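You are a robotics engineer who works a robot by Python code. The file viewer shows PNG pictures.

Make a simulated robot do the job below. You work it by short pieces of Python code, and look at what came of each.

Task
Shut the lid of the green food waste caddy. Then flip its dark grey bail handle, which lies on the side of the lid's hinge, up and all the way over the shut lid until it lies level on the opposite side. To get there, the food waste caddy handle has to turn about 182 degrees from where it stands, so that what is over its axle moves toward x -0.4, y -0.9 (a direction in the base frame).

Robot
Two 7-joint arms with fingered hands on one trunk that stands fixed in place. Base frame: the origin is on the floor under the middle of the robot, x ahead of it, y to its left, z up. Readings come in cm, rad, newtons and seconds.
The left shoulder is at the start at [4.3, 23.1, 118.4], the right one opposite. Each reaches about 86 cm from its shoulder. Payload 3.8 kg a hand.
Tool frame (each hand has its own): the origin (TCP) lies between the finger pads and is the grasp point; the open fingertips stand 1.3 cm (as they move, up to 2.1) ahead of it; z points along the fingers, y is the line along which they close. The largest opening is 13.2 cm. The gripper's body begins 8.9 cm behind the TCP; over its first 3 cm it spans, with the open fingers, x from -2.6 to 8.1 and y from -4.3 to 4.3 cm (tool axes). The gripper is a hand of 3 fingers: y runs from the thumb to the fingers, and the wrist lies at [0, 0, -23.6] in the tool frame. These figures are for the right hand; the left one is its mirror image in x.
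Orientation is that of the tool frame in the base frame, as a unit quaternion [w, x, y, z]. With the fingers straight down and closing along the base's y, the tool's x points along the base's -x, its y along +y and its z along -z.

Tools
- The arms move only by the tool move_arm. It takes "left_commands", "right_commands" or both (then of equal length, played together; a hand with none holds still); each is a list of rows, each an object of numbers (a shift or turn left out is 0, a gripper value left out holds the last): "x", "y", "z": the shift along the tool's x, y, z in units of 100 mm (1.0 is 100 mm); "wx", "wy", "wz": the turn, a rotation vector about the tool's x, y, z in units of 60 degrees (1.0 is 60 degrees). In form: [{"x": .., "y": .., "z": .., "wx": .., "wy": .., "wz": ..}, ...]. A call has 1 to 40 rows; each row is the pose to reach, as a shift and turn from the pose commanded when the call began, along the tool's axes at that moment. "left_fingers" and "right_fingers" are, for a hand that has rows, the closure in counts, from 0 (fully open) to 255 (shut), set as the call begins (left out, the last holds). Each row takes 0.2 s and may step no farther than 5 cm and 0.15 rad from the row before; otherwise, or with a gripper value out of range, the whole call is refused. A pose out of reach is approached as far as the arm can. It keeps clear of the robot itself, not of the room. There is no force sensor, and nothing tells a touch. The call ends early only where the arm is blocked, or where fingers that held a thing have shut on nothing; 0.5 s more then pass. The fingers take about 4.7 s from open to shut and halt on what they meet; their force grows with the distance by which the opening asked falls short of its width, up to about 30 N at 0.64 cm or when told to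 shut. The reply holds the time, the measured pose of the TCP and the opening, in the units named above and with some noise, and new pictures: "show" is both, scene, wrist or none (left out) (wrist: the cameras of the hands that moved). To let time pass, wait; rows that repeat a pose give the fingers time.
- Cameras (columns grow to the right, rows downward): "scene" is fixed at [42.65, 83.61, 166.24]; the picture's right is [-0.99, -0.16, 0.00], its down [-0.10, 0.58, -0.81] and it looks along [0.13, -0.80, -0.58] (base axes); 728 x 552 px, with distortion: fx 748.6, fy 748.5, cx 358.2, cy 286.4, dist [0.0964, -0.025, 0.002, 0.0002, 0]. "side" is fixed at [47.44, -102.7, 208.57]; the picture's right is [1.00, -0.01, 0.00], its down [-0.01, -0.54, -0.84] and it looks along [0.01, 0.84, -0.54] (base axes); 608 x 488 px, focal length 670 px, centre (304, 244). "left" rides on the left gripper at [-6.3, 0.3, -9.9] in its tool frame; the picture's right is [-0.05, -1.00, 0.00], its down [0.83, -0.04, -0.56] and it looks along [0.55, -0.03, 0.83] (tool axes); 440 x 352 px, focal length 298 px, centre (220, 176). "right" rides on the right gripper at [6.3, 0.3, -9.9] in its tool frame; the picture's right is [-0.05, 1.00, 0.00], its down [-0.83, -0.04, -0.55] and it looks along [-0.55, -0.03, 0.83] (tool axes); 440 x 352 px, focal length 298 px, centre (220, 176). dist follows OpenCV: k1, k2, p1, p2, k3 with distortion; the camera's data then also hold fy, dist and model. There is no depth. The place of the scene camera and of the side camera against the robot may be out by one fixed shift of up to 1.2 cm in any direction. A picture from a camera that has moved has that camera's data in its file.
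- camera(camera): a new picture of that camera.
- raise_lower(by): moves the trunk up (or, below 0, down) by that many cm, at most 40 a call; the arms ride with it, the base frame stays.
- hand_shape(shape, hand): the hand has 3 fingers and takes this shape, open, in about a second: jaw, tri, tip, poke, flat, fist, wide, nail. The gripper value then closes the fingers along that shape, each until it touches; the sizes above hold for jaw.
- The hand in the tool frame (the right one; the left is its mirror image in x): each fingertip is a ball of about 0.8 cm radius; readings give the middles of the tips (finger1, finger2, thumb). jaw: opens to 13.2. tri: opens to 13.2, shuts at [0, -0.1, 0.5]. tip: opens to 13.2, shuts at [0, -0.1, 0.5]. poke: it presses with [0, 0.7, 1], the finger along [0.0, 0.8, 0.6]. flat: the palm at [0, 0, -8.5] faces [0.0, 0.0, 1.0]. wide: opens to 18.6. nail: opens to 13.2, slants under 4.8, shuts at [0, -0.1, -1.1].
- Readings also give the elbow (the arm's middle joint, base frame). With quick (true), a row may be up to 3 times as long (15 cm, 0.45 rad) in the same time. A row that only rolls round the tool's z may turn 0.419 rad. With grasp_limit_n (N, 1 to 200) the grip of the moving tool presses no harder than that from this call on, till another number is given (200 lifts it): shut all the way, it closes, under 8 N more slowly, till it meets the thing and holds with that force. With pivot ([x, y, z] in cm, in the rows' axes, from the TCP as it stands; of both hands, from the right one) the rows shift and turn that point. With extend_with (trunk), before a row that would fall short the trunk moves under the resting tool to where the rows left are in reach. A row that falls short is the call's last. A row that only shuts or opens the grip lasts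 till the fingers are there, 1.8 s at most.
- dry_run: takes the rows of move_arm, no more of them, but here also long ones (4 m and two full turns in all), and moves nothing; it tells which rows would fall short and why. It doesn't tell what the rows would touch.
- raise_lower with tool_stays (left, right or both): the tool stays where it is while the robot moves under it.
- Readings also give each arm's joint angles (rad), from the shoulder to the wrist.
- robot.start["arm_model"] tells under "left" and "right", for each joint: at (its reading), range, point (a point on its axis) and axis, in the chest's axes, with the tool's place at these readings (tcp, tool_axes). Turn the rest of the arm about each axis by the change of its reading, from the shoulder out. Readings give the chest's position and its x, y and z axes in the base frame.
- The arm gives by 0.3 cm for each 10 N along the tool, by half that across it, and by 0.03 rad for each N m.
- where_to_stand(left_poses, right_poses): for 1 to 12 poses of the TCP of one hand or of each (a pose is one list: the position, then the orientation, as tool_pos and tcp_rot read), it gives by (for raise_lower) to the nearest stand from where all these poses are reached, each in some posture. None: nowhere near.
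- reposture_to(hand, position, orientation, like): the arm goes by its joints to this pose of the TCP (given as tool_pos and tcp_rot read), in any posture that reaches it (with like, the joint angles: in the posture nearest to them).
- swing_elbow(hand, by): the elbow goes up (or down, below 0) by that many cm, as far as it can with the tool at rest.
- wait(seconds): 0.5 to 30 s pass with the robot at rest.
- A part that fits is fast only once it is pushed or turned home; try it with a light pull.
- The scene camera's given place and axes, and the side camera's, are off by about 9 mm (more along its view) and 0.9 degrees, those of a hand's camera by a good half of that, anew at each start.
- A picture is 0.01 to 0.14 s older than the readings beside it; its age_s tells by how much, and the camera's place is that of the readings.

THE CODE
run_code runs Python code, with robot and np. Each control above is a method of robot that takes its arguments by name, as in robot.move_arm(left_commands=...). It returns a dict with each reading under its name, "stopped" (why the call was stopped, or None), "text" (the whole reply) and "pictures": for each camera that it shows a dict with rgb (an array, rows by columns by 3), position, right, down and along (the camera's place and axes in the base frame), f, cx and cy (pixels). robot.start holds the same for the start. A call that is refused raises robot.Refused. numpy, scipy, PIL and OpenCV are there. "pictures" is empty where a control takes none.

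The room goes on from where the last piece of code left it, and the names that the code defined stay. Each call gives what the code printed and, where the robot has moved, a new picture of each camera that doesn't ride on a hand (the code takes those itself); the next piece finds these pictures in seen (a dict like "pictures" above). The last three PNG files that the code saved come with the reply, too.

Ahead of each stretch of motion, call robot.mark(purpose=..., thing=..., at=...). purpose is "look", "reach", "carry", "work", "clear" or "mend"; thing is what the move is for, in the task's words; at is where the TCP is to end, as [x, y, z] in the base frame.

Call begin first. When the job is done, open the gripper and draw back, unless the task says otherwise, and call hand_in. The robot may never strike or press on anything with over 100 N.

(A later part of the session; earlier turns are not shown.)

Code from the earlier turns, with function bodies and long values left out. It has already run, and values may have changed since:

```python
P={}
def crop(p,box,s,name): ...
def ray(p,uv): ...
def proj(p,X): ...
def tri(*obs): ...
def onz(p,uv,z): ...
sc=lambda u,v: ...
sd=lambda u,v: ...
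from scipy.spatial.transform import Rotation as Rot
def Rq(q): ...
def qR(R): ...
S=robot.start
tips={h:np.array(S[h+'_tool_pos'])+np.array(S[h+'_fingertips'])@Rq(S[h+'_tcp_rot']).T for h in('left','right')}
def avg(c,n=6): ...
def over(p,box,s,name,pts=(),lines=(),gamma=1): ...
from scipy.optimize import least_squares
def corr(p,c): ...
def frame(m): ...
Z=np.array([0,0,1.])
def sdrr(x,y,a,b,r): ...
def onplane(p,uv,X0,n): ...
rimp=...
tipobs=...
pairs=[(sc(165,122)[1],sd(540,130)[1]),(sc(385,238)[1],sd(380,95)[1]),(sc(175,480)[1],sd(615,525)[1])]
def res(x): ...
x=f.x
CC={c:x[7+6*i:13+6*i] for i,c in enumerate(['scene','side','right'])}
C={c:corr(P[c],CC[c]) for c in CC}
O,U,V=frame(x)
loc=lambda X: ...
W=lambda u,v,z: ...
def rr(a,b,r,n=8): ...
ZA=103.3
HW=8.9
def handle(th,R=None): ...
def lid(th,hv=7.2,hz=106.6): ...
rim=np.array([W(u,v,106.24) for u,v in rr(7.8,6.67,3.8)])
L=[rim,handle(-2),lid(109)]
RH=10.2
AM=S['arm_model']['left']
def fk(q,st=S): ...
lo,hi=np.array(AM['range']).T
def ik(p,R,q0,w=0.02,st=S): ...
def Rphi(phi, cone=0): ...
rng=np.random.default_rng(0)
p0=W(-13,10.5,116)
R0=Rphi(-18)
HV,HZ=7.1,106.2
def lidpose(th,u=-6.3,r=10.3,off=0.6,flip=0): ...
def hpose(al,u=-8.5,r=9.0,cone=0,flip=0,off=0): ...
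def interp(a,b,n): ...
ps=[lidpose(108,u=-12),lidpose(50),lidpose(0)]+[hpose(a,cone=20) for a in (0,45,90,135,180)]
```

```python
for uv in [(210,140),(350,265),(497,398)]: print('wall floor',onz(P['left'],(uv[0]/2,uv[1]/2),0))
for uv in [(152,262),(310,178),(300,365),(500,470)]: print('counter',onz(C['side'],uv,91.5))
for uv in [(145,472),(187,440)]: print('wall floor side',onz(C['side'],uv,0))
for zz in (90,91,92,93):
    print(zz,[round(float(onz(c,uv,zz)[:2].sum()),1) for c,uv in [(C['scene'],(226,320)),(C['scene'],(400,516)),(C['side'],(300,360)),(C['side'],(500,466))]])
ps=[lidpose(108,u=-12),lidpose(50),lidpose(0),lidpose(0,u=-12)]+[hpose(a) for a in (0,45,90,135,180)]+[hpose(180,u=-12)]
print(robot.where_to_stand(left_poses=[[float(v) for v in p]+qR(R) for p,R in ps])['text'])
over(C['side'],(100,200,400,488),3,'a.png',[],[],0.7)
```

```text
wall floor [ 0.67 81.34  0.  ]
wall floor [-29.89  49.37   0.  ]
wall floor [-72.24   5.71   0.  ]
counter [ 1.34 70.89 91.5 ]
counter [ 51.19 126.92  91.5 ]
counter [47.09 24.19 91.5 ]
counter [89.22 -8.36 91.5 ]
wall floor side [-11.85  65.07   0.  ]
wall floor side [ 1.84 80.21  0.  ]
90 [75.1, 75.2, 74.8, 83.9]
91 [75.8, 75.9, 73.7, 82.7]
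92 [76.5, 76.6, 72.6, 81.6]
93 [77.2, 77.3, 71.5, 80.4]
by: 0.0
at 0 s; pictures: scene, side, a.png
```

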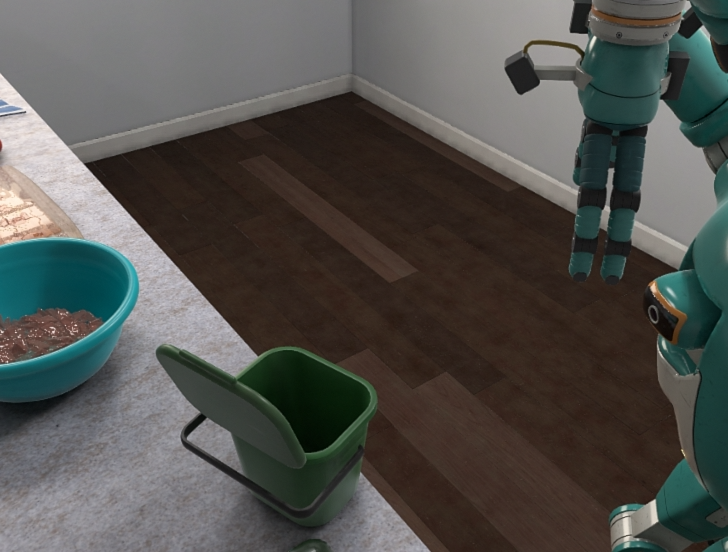

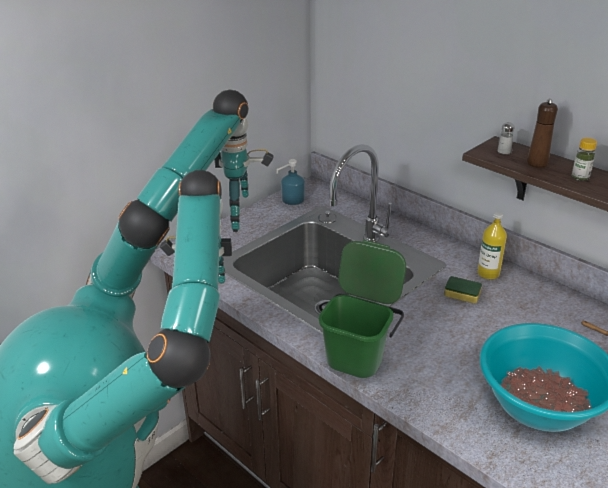

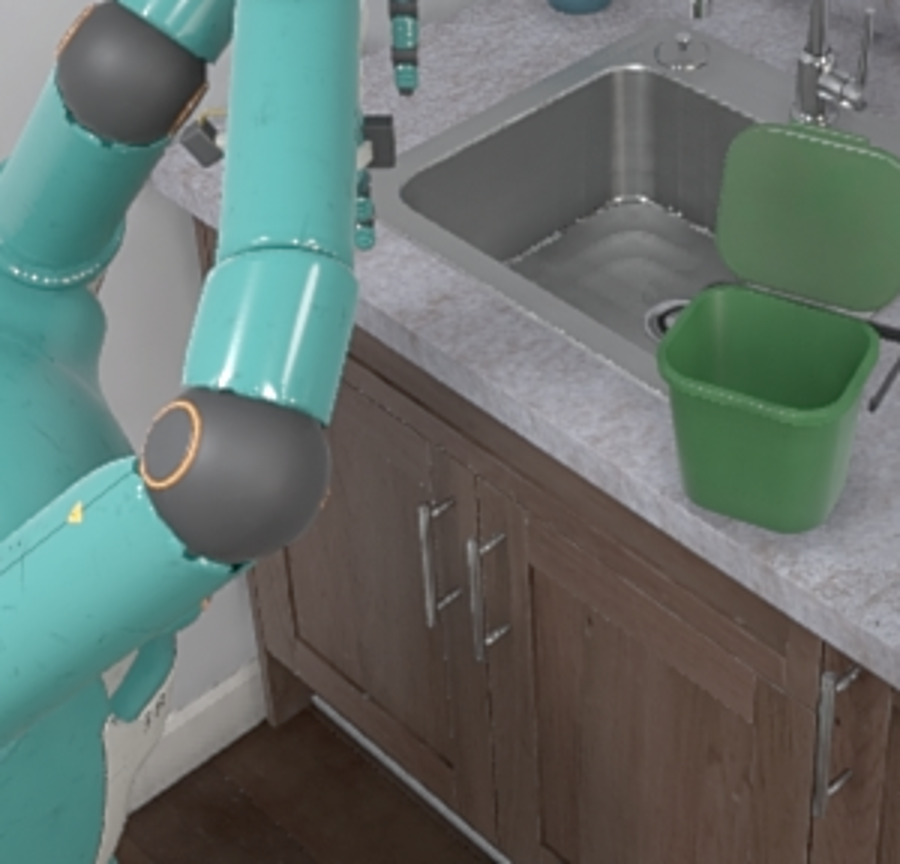

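```python
path=[lidpose(108,u=-13)]+[lidpose(t) for t in np.linspace(108,0,8)]
path+=[(W(-13,v,z),Rphi(f)) for v,z,f in np.linspace([-3,107,90],[9,103,-92],10)]
path+=[hpose(a) for a in np.linspace(-2,180,12)]
for s0 in ([0.37,0.89,0.61,1.98,-1.63,0.88,-1.61],[0.37,0.89,0.61,1.98,1.51,-0.88,1.53]):
    q=np.array(s0);Q=[]
    for i,(p,R) in enumerate(path):
        q,e=ik(p,R,q,w=0.3);Q.append(q)
        if i%2==0: print(i,q,round(e,2),fk(q)[2][3])
    for s in np.linspace(0,1,7):
        a,B,pts=fk(np.array(AM['at'])*(1-s)+Q[0]*s);print('   ',a,B[:,2],pts[3])
def rows(cur,poses):
    p0,R0=cur;out=[]
    for p,R in poses:
        d=R0.T@(p-p0)/10;w=Rot.from_matrix(R0.T@R).as_rotvec()/np.radians(60)
        out.append(dict(zip(['x','y','z','wx','wy','wz'],map(float,np.r_[d,w]))))
    return out
cur=(np.array(S['left_tool_pos']),Rq(S['left_tcp_rot']))
print(robot.dry_run(left_commands=rows(cur,path))['text'])
```

```text
0 [ 0.38  0.89  0.61  1.96 -1.62  0.88 -1.63] 0.0 [10.6  49.58 95.66]
2 [ 0.54  0.9   0.4   1.95 -1.83  0.8  -1.74] 0.0 [15.21 48.72 96.71]
4 [ 0.46  0.94  0.31  2.13 -2.03  0.71 -2.01] 0.0 [13.36 49.66 96.97]
6 [ 0.37  0.97  0.17  2.24 -2.28  0.59 -2.31] 0.0 [11.04 50.42 97.  ]
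8 [ 0.29  1.01  0.02  2.25 -2.57  0.43 -2.63] 0.0 [ 8.78 51.12 97.27]
10 [-0.02  1.05  0.26  2.33 -2.32  0.3  -2.47] 0.0 [ 1.13 52.75 99.29]
12 [-0.    0.99  0.29  2.24 -1.95  0.31 -2.16] 0.0 [ 1.1  51.85 97.76]
14 [ 0.04  0.92  0.33  2.15 -1.68  0.39 -1.78] 0.0 [ 1.57 50.57 95.79]
16 [ 0.06  0.9   0.35  2.05 -1.48  0.43 -1.29] 0.0 [ 2.17 50.27 95.34]
18 [ 0.07  0.94  0.33  1.94 -1.26  0.42 -0.79] 0.0 [ 2.72 50.98 96.29]
20 [ 0.22  1.04  0.21  1.91 -1.44  0.35 -0.84] 0.0 [ 7.11 52.1  98.44]
22 [ 0.22  1.14  0.23  2.04 -1.76  0.33 -0.97] 0.0 [  7.3   53.6  101.37]
24 [ 0.24  1.14  0.23  2.2  -2.16  0.41 -1.12] 0.0 [  7.78  53.58 101.45]
26 [ 0.26  1.13  0.14  2.35 -2.53  0.49 -1.35] 0.0 [  8.2   53.31 101.01]
28 [ 0.25  1.09 -0.01  2.43 -2.85  0.53 -1.72] 0.0 [ 8.05 52.45 99.28]
30 [ 0.19  0.87 -0.06  2.4  -2.85  0.49 -2.54] 0.0 [ 5.65 48.65 93.43]
    [ 33.71  28.41 134.45] [ 0.  0. -1.] [ 18.04   7.6  143.26]
    [ 25.79  43.51 128.1 ] [-0.58  0.15 -0.8 ] [ 29.68  13.71 136.53]
    [ 15.54  48.46 132.82] [-0.98 -0.01 -0.2 ] [ 36.54  21.32 125.79]
    [ 16.33  44.72 142.81] [-0.8  -0.37  0.47] [ 37.19  29.63 113.75]
    [ 29.86  39.15 145.73] [-0.13 -0.65  0.75] [ 31.83  37.66 103.35]
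    [ 45.97  37.62 135.34] [ 0.56 -0.66  0.5 ] [22.12 44.51 96.93]
    [ 53.85  40.69 115.81] [ 0.9  -0.44  0.  ] [10.6  49.58 95.66]
0 [ 0.38  0.89  0.61  1.96  1.52 -0.88  1.51] 0.0 [10.61 49.58 95.66]
2 [ 0.54  0.9   0.4   1.95  1.31 -0.8   1.41] 0.0 [15.22 48.72 96.71]
4 [ 0.47  0.94  0.3   2.13  1.11 -0.71  1.13] 0.0 [13.37 49.66 96.97]
6 [ 0.37  0.97  0.17  2.24  0.86 -0.59  0.83] 0.0 [11.05 50.41 96.99]
8 [ 0.29  1.01  0.02  2.25  0.57 -0.43  0.51] 0.0 [ 8.78 51.12 97.26]
10 [-0.02  1.05  0.26  2.33  0.82 -0.3   0.67] 0.0 [ 1.13 52.74 99.28]
12 [-0.    0.99  0.29  2.24  1.19 -0.31  0.98] 0.0 [ 1.1  51.85 97.74]
14 [ 0.04  0.92  0.33  2.15  1.46 -0.39  1.37] 0.0 [ 1.58 50.56 95.77]
16 [ 0.06  0.9   0.35  2.05  1.66 -0.43  1.85] 0.0 [ 2.18 50.26 95.32]
18 [ 0.07  0.94  0.34  1.94  1.88 -0.42  2.35] 0.0 [ 2.73 50.96 96.27]
20 [ 0.22  1.04  0.21  1.91  1.7  -0.35  2.31] 0.0 [ 7.12 52.08 98.4 ]
22 [ 0.22  1.14  0.23  2.04  1.38 -0.33  2.17] 0.0 [  7.31  53.58 101.33]
24 [ 0.24  1.14  0.23  2.2   0.98 -0.41  2.02] 0.0 [  7.78  53.57 101.43]
26 [ 0.26  1.13  0.14  2.35  0.61 -0.49  1.79] 0.0 [  8.2   53.3  100.99]
28 [ 0.25  1.12 -0.03  2.43  0.24 -0.52  1.49] 0.0 [  8.14  52.93 100.22]
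30 [ 0.23  1.11 -0.21  2.4  -0.14 -0.47  1.17] 0.0 [ 7.33 52.64 99.44]
    [ 33.71  28.41 134.45] [ 0.  0. -1.] [ 18.04   7.6  143.26]
    [ 38.37  48.49 125.07] [-0.04  0.36 -0.93] [ 29.68  13.71 136.53]
    [ 31.64  66.7  124.05] [-0.3   0.76 -0.57] [ 36.54  21.32 125.79]
    [ 24.51  74.24 135.08] [-0.46  0.88  0.14] [ 37.19  29.63 113.75]
    [ 30.18  67.68 147.47] [-0.11  0.56  0.82] [ 31.83  37.65 103.36]
    [ 46.64  53.08 142.6 ] [ 0.59 -0.    0.81] [22.12 44.5  96.93]
    [ 53.85  40.69 115.81] [ 0.9  -0.44  0.  ] [10.61 49.58 95.66]
left hand would fall short: row 1, 2, 3, 4, 5, 6, 7, 8, 9, 10, 11, 12, 13, 14, 15, 16, 17, 18, 19, 23, 24, 25, 26, 27, 28, 29, 30, 31 (row 1: joint 1, 7 at its end (1 is at the shoulder); short by 15.4 cm and 0.803 rad; another posture of the arm reaches the last pose; with extend_with the robot looks for a place from which the rows are in reach)
left fingertips at the last pose, as now bent (base frame): [[48.9, 19.7, 110.6], [50.0, 21.8, 110.6], [49.4, 20.8, 95.7]]
at 0 s; pictures: scene, side
```

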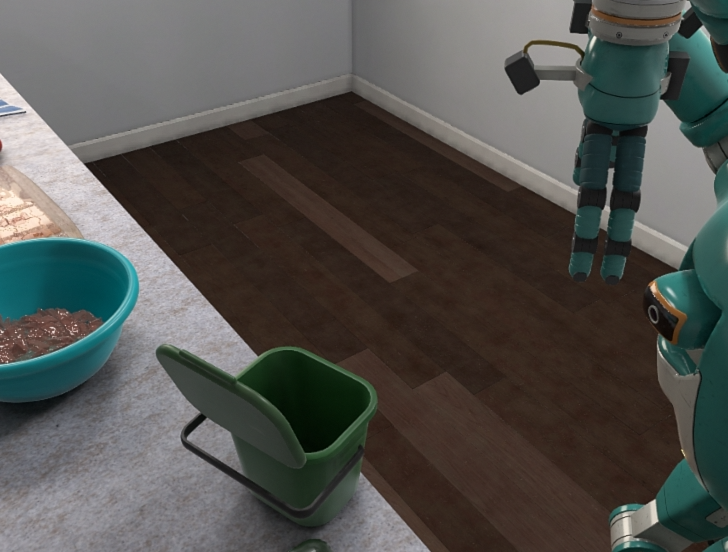

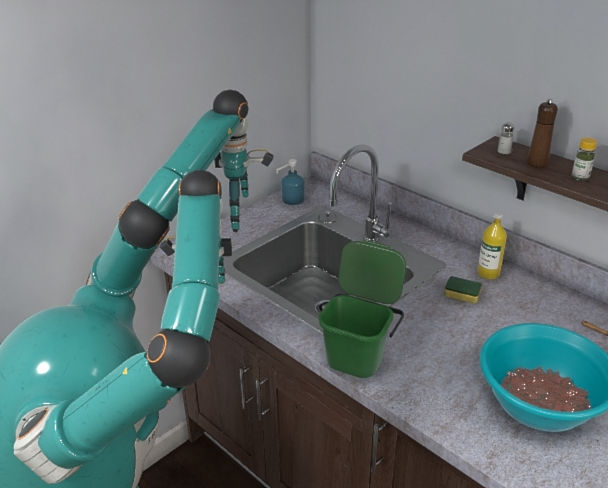

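```python
p,R=lidpose(108,u=-18); p=p+Z*1.0
qB,e=ik(p,R,np.array([0.25,1.0,0.6,2.1,1.6,-0.75,1.53]),w=0.3);print(qB,e,fk(qB)[2][3],p)
robot.mark(purpose="reach",thing="lid of the green food waste caddy",at=[float(v) for v in lidpose(108)[0]])
try:
    r=robot.reposture_to(hand="left",position=[float(v) for v in p],orientation=qR(R),like=[float(v) for v in qB])
    print(r['text']);cur=(p,R)
    pl=robot.camera(camera='left')['pictures']['left']
    over(pl,(0,0,440,352),2,'a.png',[],L,0.8)
except robot.Refused as ex: print(ex)
```

```text
[ 0.18  0.97  0.74  2.01  1.7  -0.83  1.48] 0.001553328608823522 [ 5.24 51.82 97.66] [ 49.36  42.9  116.81]
time_s: 9.4
left_tool_pos: [49.33, 42.86, 116.87]
left_tcp_rot: [0.655, 0.049, 0.704, -0.269]
left_finger_gap: 13.2
left_shape: jaw
left_fingertips: [[-1.16, 7.39, 0.47], [1.18, 7.44, 0.48], [-0.06, -7.48, 0.31]]
left_joint angles: [-0.998, 1.609, 1.077, 1.955, 0.764, 0.346, 2.808]
left_elbow: [-1.34, 55.54, 122.3]
right_tool_pos: [30.28, 0.73, 130.14]
right_tcp_rot: [0.001, 0.001, 1.0, -0.003]
right_finger_gap: 13.17
right_shape: jaw
right_fingertips: [[1.24, 7.45, 0.53], [-1.2, 7.37, 0.48], [-0.01, -7.51, 0.44]]
right_joint angles: [2.491, 0.7, -1.04, 1.466, 2.286, -2.009, 0.031]
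right_elbow: [28.82, -25.47, 139.44]
trunk travel left (down, up): [-44.8, 3.3]
chest position: [0.99, 0.08, 115.35]
chest axes: [[0.964, 0.0, -0.2659], [0.0, 1.0, 0.0], [0.2659, 0.0, 0.964]]
at 9 s; pictures: scene, side, a.png
```

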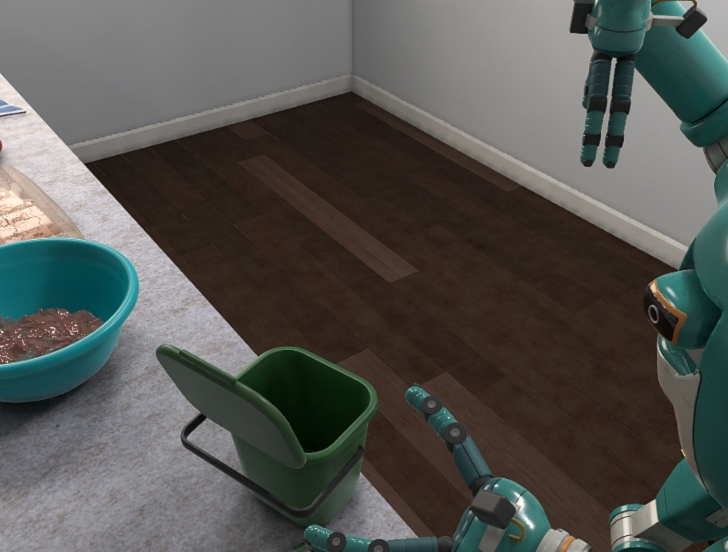

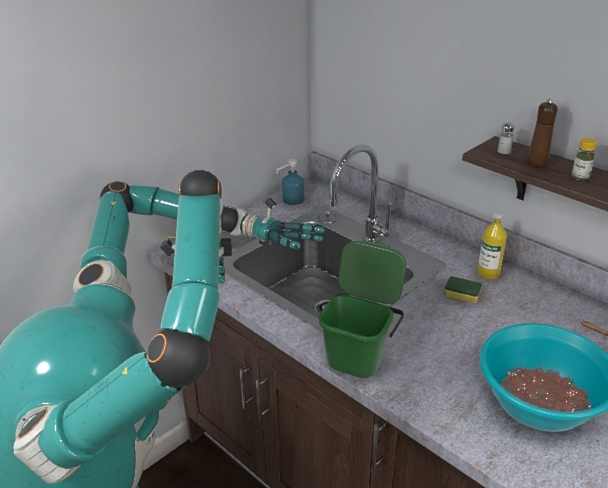

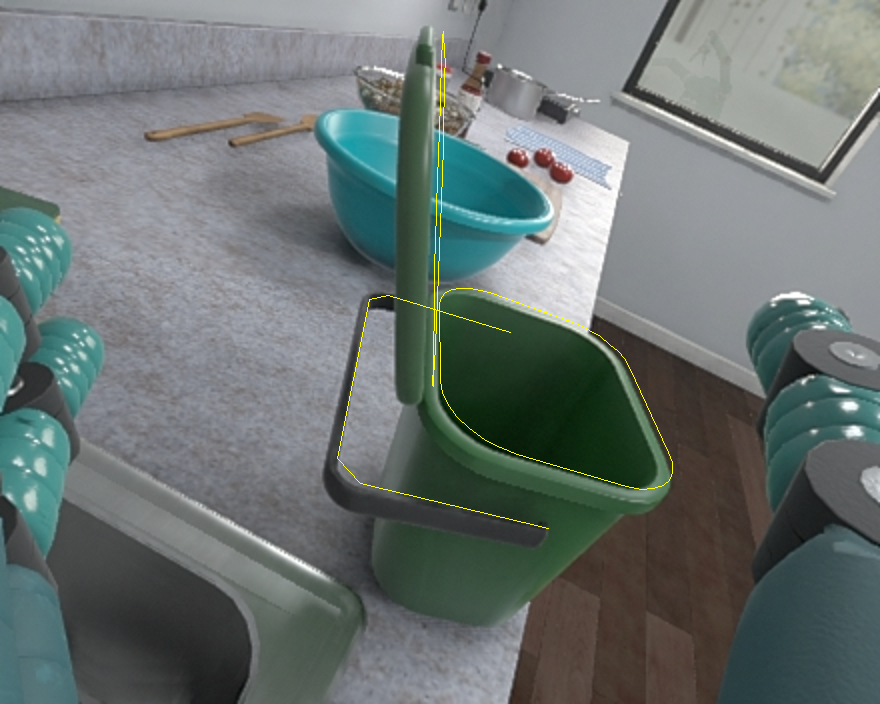

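```python
ST=r
print(robot.dry_run(left_commands=rows(cur,path))['text'])
P1={c:avg(c) for c in ['scene','side','left']}
def wtips(st,h='left'): return np.array(st[h+'_tool_pos'])+np.array(st[h+'_fingertips'])@Rq(st[h+'_tcp_rot']).T
t1=wtips(ST);print(t1)
over(corr(P1['scene'],CC['scene']),(280,370,480,552),5,'a.png',t1,[],0.7)
over(corr(P1['side'],CC['side']),(250,200,350,270),9,'b.png',t1,[],0.7)
over(P1['left'],(0,0,440,352),3,'c.png',t1,[],0.7)
```

```text
every row is in reach
left fingertips at the last pose, as now bent (base frame): [[49.1, 19.6, 110.7], [50.1, 21.7, 110.7], [49.5, 20.7, 95.8]]
[[ 53.03  49.26 115.65]
 [ 52.74  48.64 113.41]
 [ 46.46  36.38 119.28]]
at 9 s; pictures: scene, side, a.png, b.png, c.png
```

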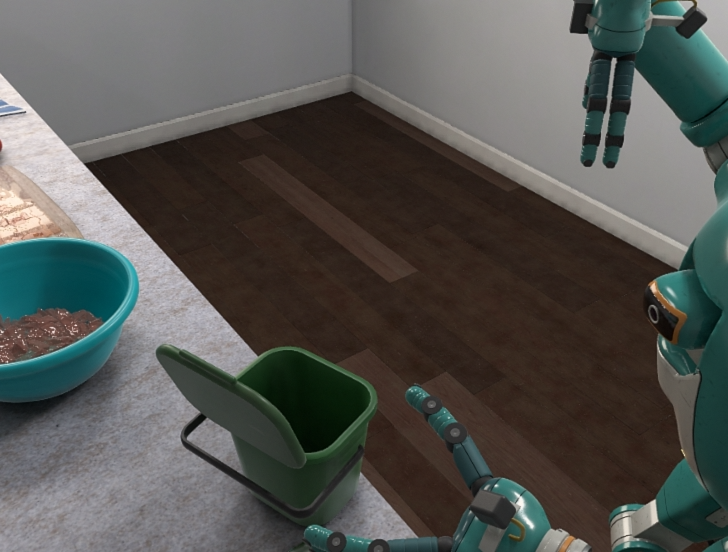

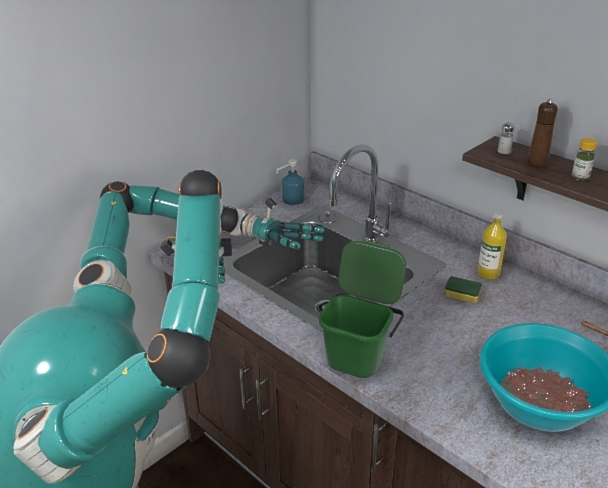

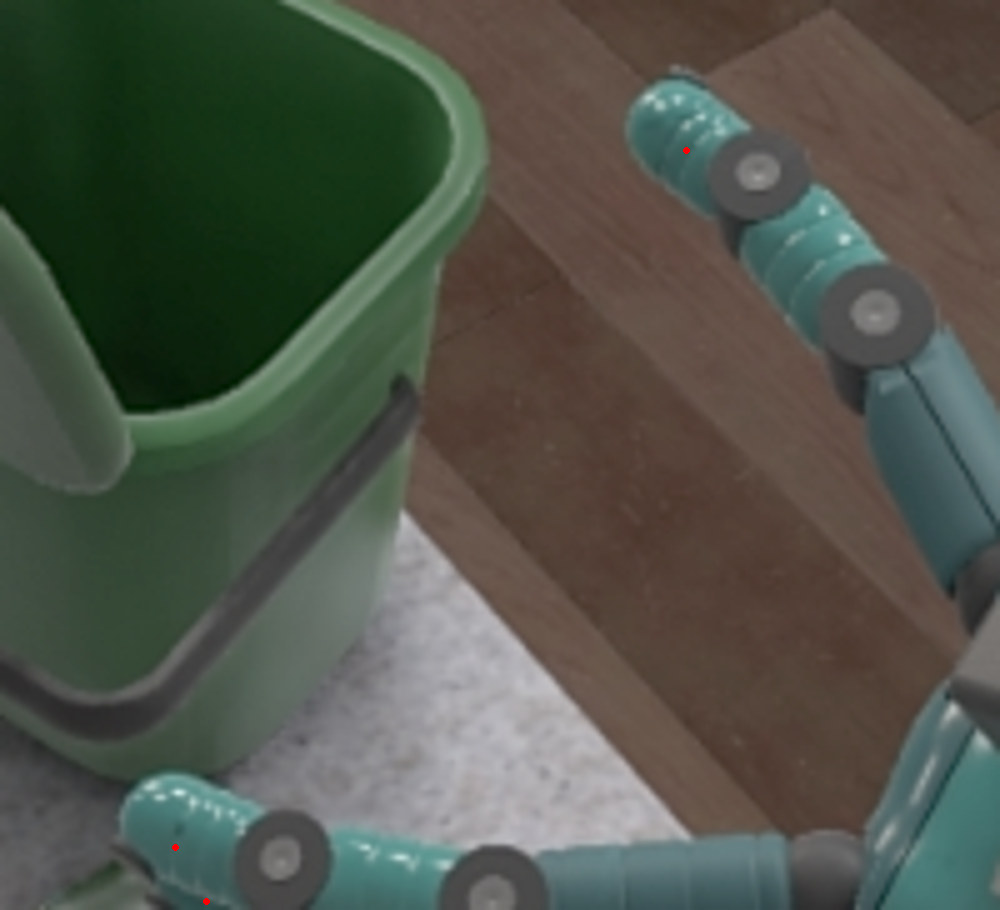

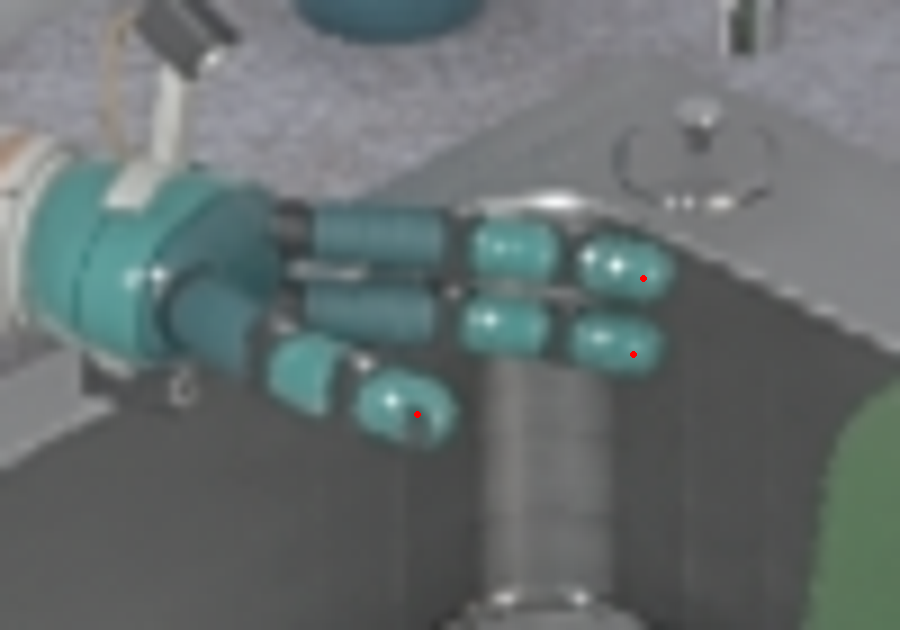

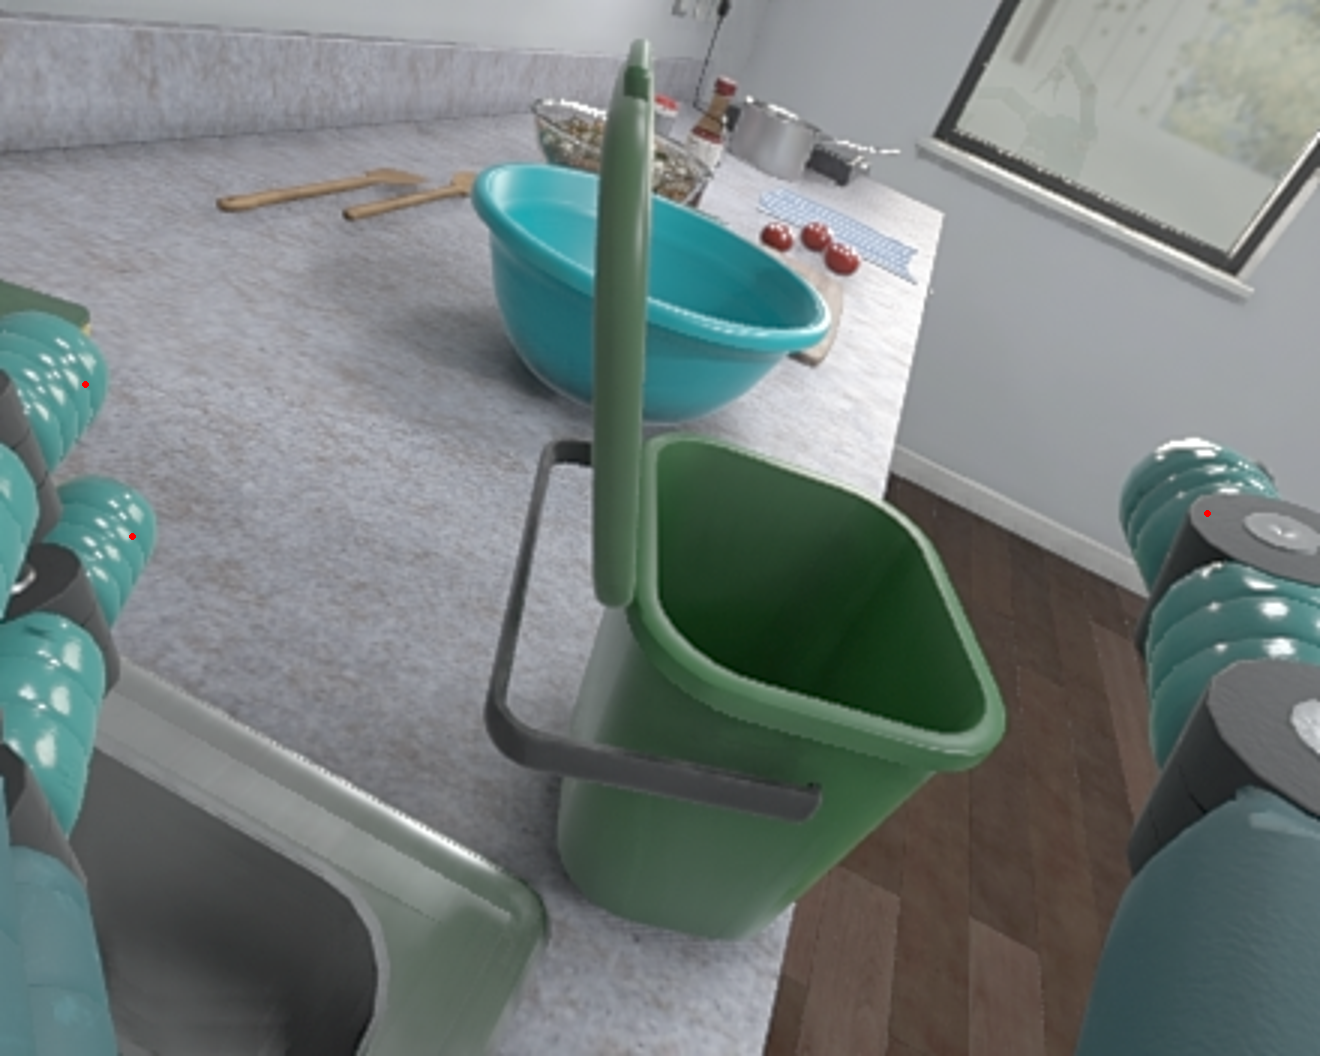

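```python
cams=['scene','side','right','left']
PP=dict(P);PP['left']=P1['left']
rimp['left']=[(u/3,v/3) for u,v in [(652,455),(680,438),(760,458),(870,500),(920,538),(960,625),(990,705),(965,742),(900,735),(800,707),(720,677),(665,630),(648,570)]]
tipobs+=[('scene',t1[2],(280+670/5,370+125/5)),('scene',t1[0],(280+168/5,370+820/5)),
 ('side',t1[0],(250+640/9,200+268/9)),('side',t1[1],(250+630/9,200+345/9)),('side',t1[2],(250+422/9,200+412/9)),
 ('scene',tips['right'][1],(588,159.5)),('scene',tips['right'][0],(610,161.5)),
 ('left',t1[0],(40/3,378/3)),('left',t1[1],(103/3,530/3)),('left',t1[2],(1192/3,503/3))]
hobs={'scene':[sc(*q)[1] for q in [(240,392),(200,432),(250,537),(400,624),(560,730),(740,700),(800,628),(860,555)]],
 'side':[sd(*q)[1] for q in [(565,632),(600,575),(570,508)]],
 'left':[(u/3,v/3) for u,v in [(575,452),(538,500),(520,590),(505,660),(600,764),(700,783),(780,798)]]}
pivobs=[('left',-1,(806/3,803/3)),('scene',-1,(260+808/8,420+255/8)),('side',1,sd(547,662)[1])]
def hcurve(O,U,V,za,rh,hw,al,rc=2.0):
    t=np.radians(al)
    pts=[(-hw,0)]+[(-hw+rc-rc*np.cos(s),rh-rc+rc*np.sin(s)) for s in np.linspace(0,np.pi/2,6)]
    pts+=[(-u,r) for u,r in pts[::-1]]
    return np.array([O+u*U+r*np.cos(t)*V+(za+r*np.sin(t))*Z for u,r in pts])
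def dpoly(uv,Q):
    a,b=Q[:-1],Q[1:];d=b-a;s=np.clip(((uv-a)*d).sum(1)/(d*d).sum(1),0,1);e=uv-(a+d*s[:,None]);k=np.argmin((e*e).sum(1))
    return np.linalg.norm(e[k])*np.sign(d[k,0]*e[k,1]-d[k,1]*e[k,0])
def res2(x):
    C={c:corr(PP[c],x[11+6*i:17+6*i]) for i,c in enumerate(cams)}
    O,U,V=frame(x); r=[]
    for c,pts in rimp.items():
        for uv in pts:
            X=onplane(C[c],uv,Z*x[3],Z)-O; r.append(sdrr(X@U,X@V,x[4],x[5],x[6])/0.15)
    for c,X,uv in tipobs: r+=list((proj(C[c],X)[0]-uv)/{'left':4,'scene':2,'side':0.8}[c])
    for a,b in pairs:
        o1,d1=ray(C['scene'],a);o2,d2=ray(C['side'],b);n=np.cross(d1,d2);r.append((o1-o2)@n/np.linalg.norm(n)/0.2)
    H=hcurve(O,U,V,*x[7:11])
    for c,pts in hobs.items():
        Q=proj(C[c],H); r+=[dpoly(np.array(uv),Q)/0.8 for uv in pts]
    for c,s,uv in pivobs: r+=list((proj(C[c],O+s*x[9]*U+x[7]*Z)[0]-uv)/1.5)
    r+=list(x[11:23]/np.tile([.7,.7,.9,.5,.5,.5],2))+list(x[23:]/np.tile([.3,.3,.4,.35,.35,.35],2))
    return np.array(r)
f=least_squares(res2,np.r_[x[:7],103.3,10.2,8.9,-2,x[7:25],np.zeros(6)]);x2=f.x
print(x2[:11],f.cost);print(x2[11:].reshape(4,6));print(np.sqrt(np.diag(np.linalg.inv(f.jac.T@f.jac)))[:11])
O,U,V=frame(x2);ZA,RH,HW,AL0=x2[7:11]
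CC={c:x2[11+6*i:17+6*i] for i,c in enumerate(cams)};C={c:corr(PP[c],CC[c]) for c in cams}
for uv,u in [((615,605),-5),((594,560),-7),((636,560),-7),((596,300),-8),((647,300),-8),((638,40),-3.4)]:
    print(uv,loc(onplane(C['left'],np.array(uv)/3,W(u,0,0),U)))
handle=lambda al:hcurve(O,U,V,ZA,RH,HW,al)
rim=np.array([W(u,v,x2[3]) for u,v in rr(*x2[4:7])])
over(C['left'],(0,0,440,352),3,'c.png',t1,[rim,handle(AL0)],0.7)
```

```text
[ 60.6   25.35  -0.46 105.79   7.83   6.63   3.81 103.08  10.22   9.17
  -3.95] 28.76632763239894
[[-1.06 -0.52 -1.23 -1.06 -0.14 -0.24]
 [ 0.21 -0.81  1.39  0.09 -0.23  0.63]
 [-0.32 -0.08 -0.09 -0.17 -0.21  0.12]
 [ 0.32  0.04  0.19 -0.17  0.05  0.  ]]
[0.11 0.11 0.01 0.11 0.05 0.05 0.16 0.16 0.07 0.06 0.94]
(615, 605) [ -5.     7.44 105.27]
(594, 560) [ -7.     9.01 108.13]
(636, 560) [ -7.     7.89 108.56]
(596, 300) [ -8.    11.48 115.72]
(647, 300) [ -8.    10.4  116.14]
(638, 40) [ -3.4   12.34 120.51]
at 9 s; pictures: c.png
```

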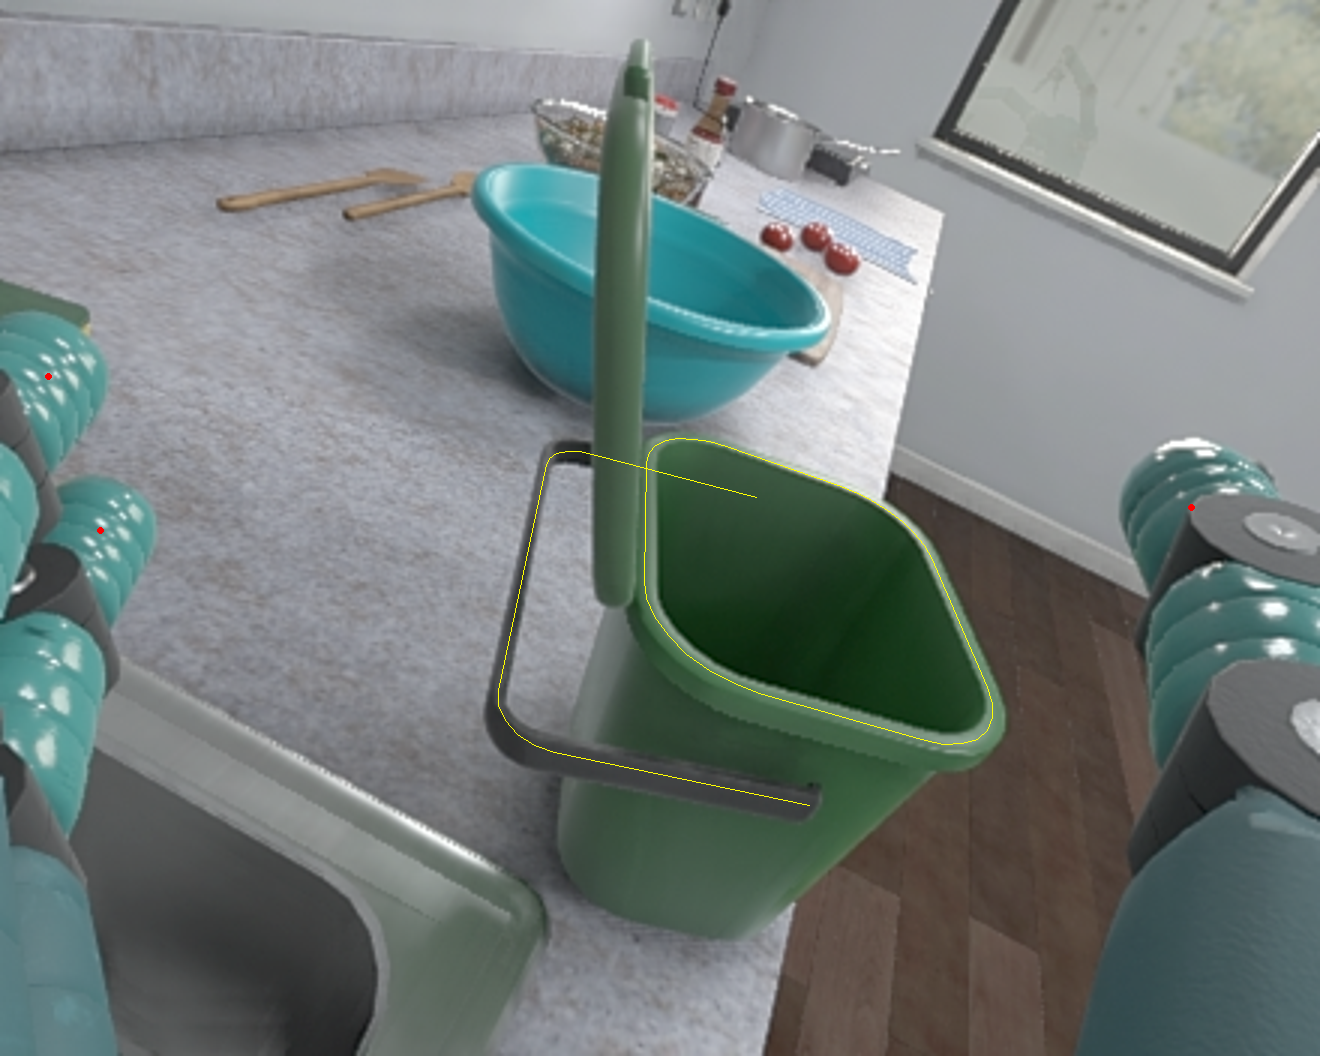

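```python
HV,HZ=7.0,105.8
fl=lambda p:[round(float(v),2) for v in p]
def go(poses,fingers=None,**k):
    global cur,ST
    a=dict(left_commands=rows(cur,poses),**k)
    if fingers is not None:a['left_fingers']=fingers
    ST=robot.move_arm(**a);cur=poses[-1]
    e=np.array(ST['left_tool_pos'])-cur[0]
    print('t',ST['time_s'],'stopped',ST['stopped'],'loc',loc(np.array(ST['left_tool_pos'])),'err',e,np.degrees(Rot.from_matrix(cur[1].T@Rq(ST['left_tcp_rot'])).as_rotvec()),'gap',ST['left_finger_gap'],ST['left_fingertips'],ST['left_joint angles'],ST['left_elbow'])
    return ST
def ease(a,b,n):
    s=np.linspace(0,1,n+1)[1:];s=0.5*s+0.5*(3*s*s-2*s**3);return a+(b-a)*s
LP=lambda th,**k:lidpose(th,**{'u':-7.0,'r':9.6,**k})
robot.mark(purpose="reach",thing="lid of the green food waste caddy",at=fl(LP(108.3)[0]))
r=go(interp(cur,LP(108.3),16),fingers=205,show='wrist')
over(corr(r['pictures']['left'],CC['left']),(0,0,440,352),2,'a.png',wtips(r),[rim,handle(AL0)],0.8)
if not r['stopped'] and r['left_finger_gap']>1.8:
    robot.mark(purpose="work",thing="lid of the green food waste caddy",at=fl(LP(60)[0]))
    r=go([LP(t) for t in ease(108.3,60,11)],show='wrist')
    over(corr(r['pictures']['left'],CC['left']),(0,0,440,352),2,'b.png',wtips(r),[rim,handle(AL0)],0.8)
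```

```text
t 13.0 stopped None loc [ -6.88  10.54 114.58] err [ 0.09 -0.1  -0.15] [ 0.12 -0.04  0.1 ] gap 2.61 [[-1.14, 2.06, 0.51], [1.11, 2.1, 0.53], [-0.01, -2.23, 0.38]] [-0.73, 2.007, 0.674, 1.785, 1.471, 0.457, 2.248] [10.82, 53.16, 126.24]
t 15.7 stopped None loc [ -7.05   2.78 114.54] err [-0.02  0.08  0.13] [-0.19 -0.12 -0.  ] gap 2.61 [[-1.23, 2.07, 0.67], [1.11, 2.1, 0.53], [-0.01, -2.23, 0.38]] [-0.677, 1.969, 0.695, 2.07, 2.053, 0.431, 0.775] [9.65, 53.98, 125.81]
at 16 s; pictures: scene, side, a.png, b.png
```

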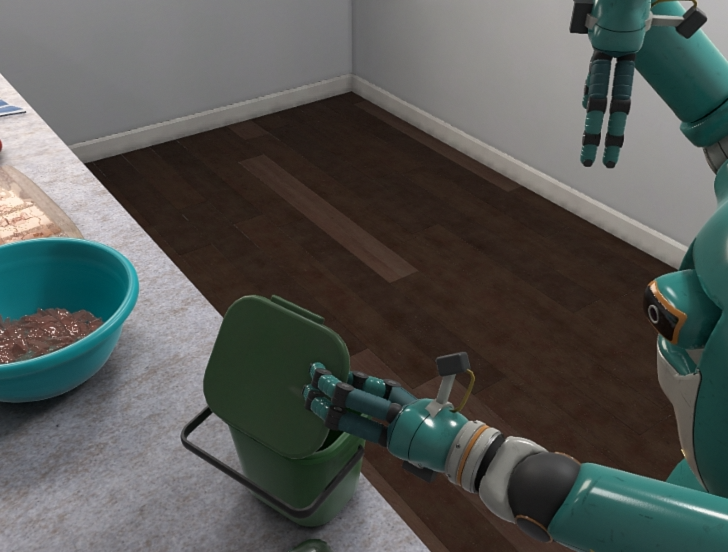

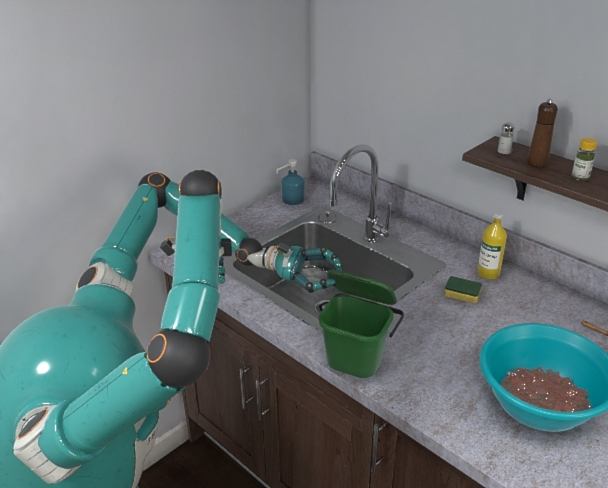

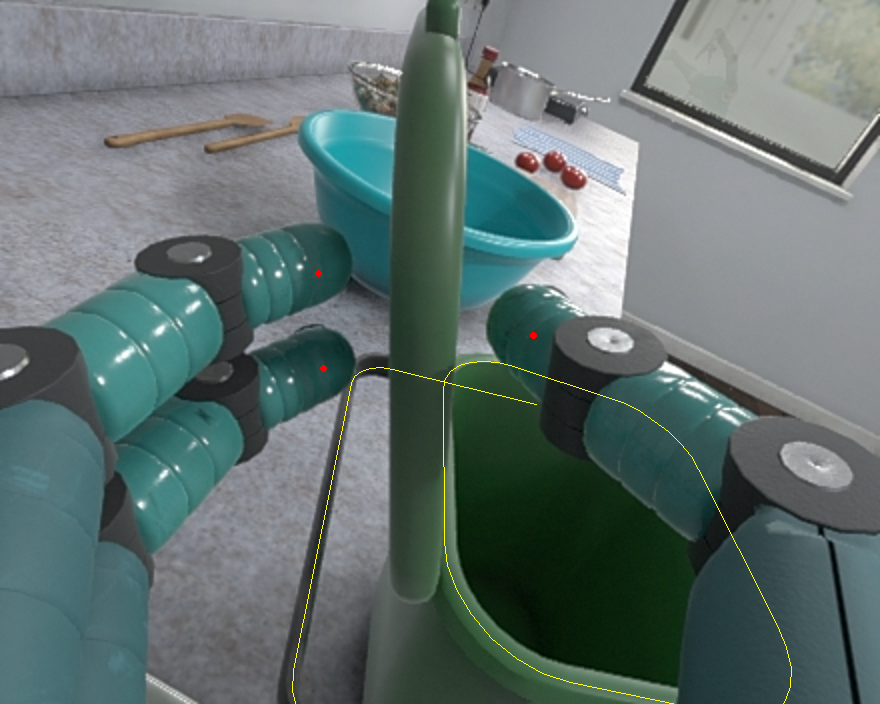

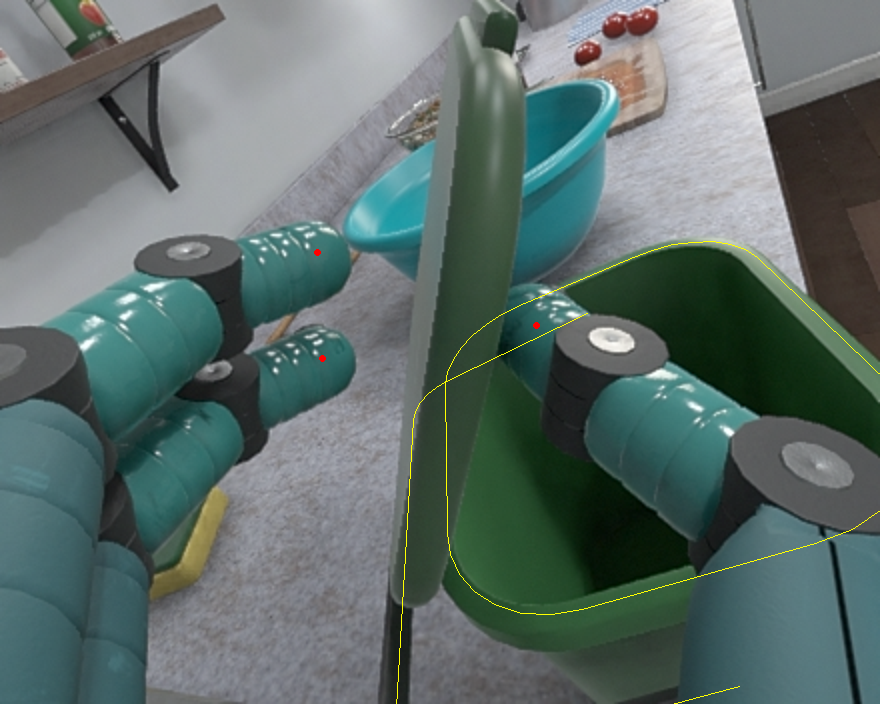

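```python
ps=[LP(t,u=u) for t,u in zip([57,52,46,40,34,29,25,22,20,19,18.5,18.3,18.3,18.3,18.3],[-7,-7,-7,-7.1,-7.2,-7.4,-7.6,-7.8,-8.1,-8.4,-8.8,-9.2,-9.8,-10.7,-11.5])]
robot.mark(purpose="work",thing="lid of the green food waste caddy",at=fl(ps[-1][0]))
r=go(ps)
P2={c:avg(c) for c in ['scene','side','left']};C2={c:corr(P2[c],CC[c]) for c in P2}
over(C2['left'],(0,0,440,352),3,'a.png',wtips(r),[rim,handle(AL0)],0.7)
over(C2['scene'],(160,310,460,552),4,'b.png',wtips(r),[handle(AL0)],0.7)
over(C2['side'],(280,260,420,385),7,'c.png',wtips(r),[],0.7)
```

```text
t 19.2 stopped None loc [-11.39  -2.06 109.36] err [ 0.04 -0.17 -0.02] [ 0.27 -0.06 -0.15] gap 2.44 [[-1.23, 2.07, 0.67], [1.11, 2.1, 0.53], [-0.01, -2.23, 0.38]] [-0.67, 1.881, 0.543, 2.292, 2.11, 0.574, -0.178] [7.26, 55.23, 123.71]
at 19 s; pictures: scene, side, a.png, b.png, c.png
```

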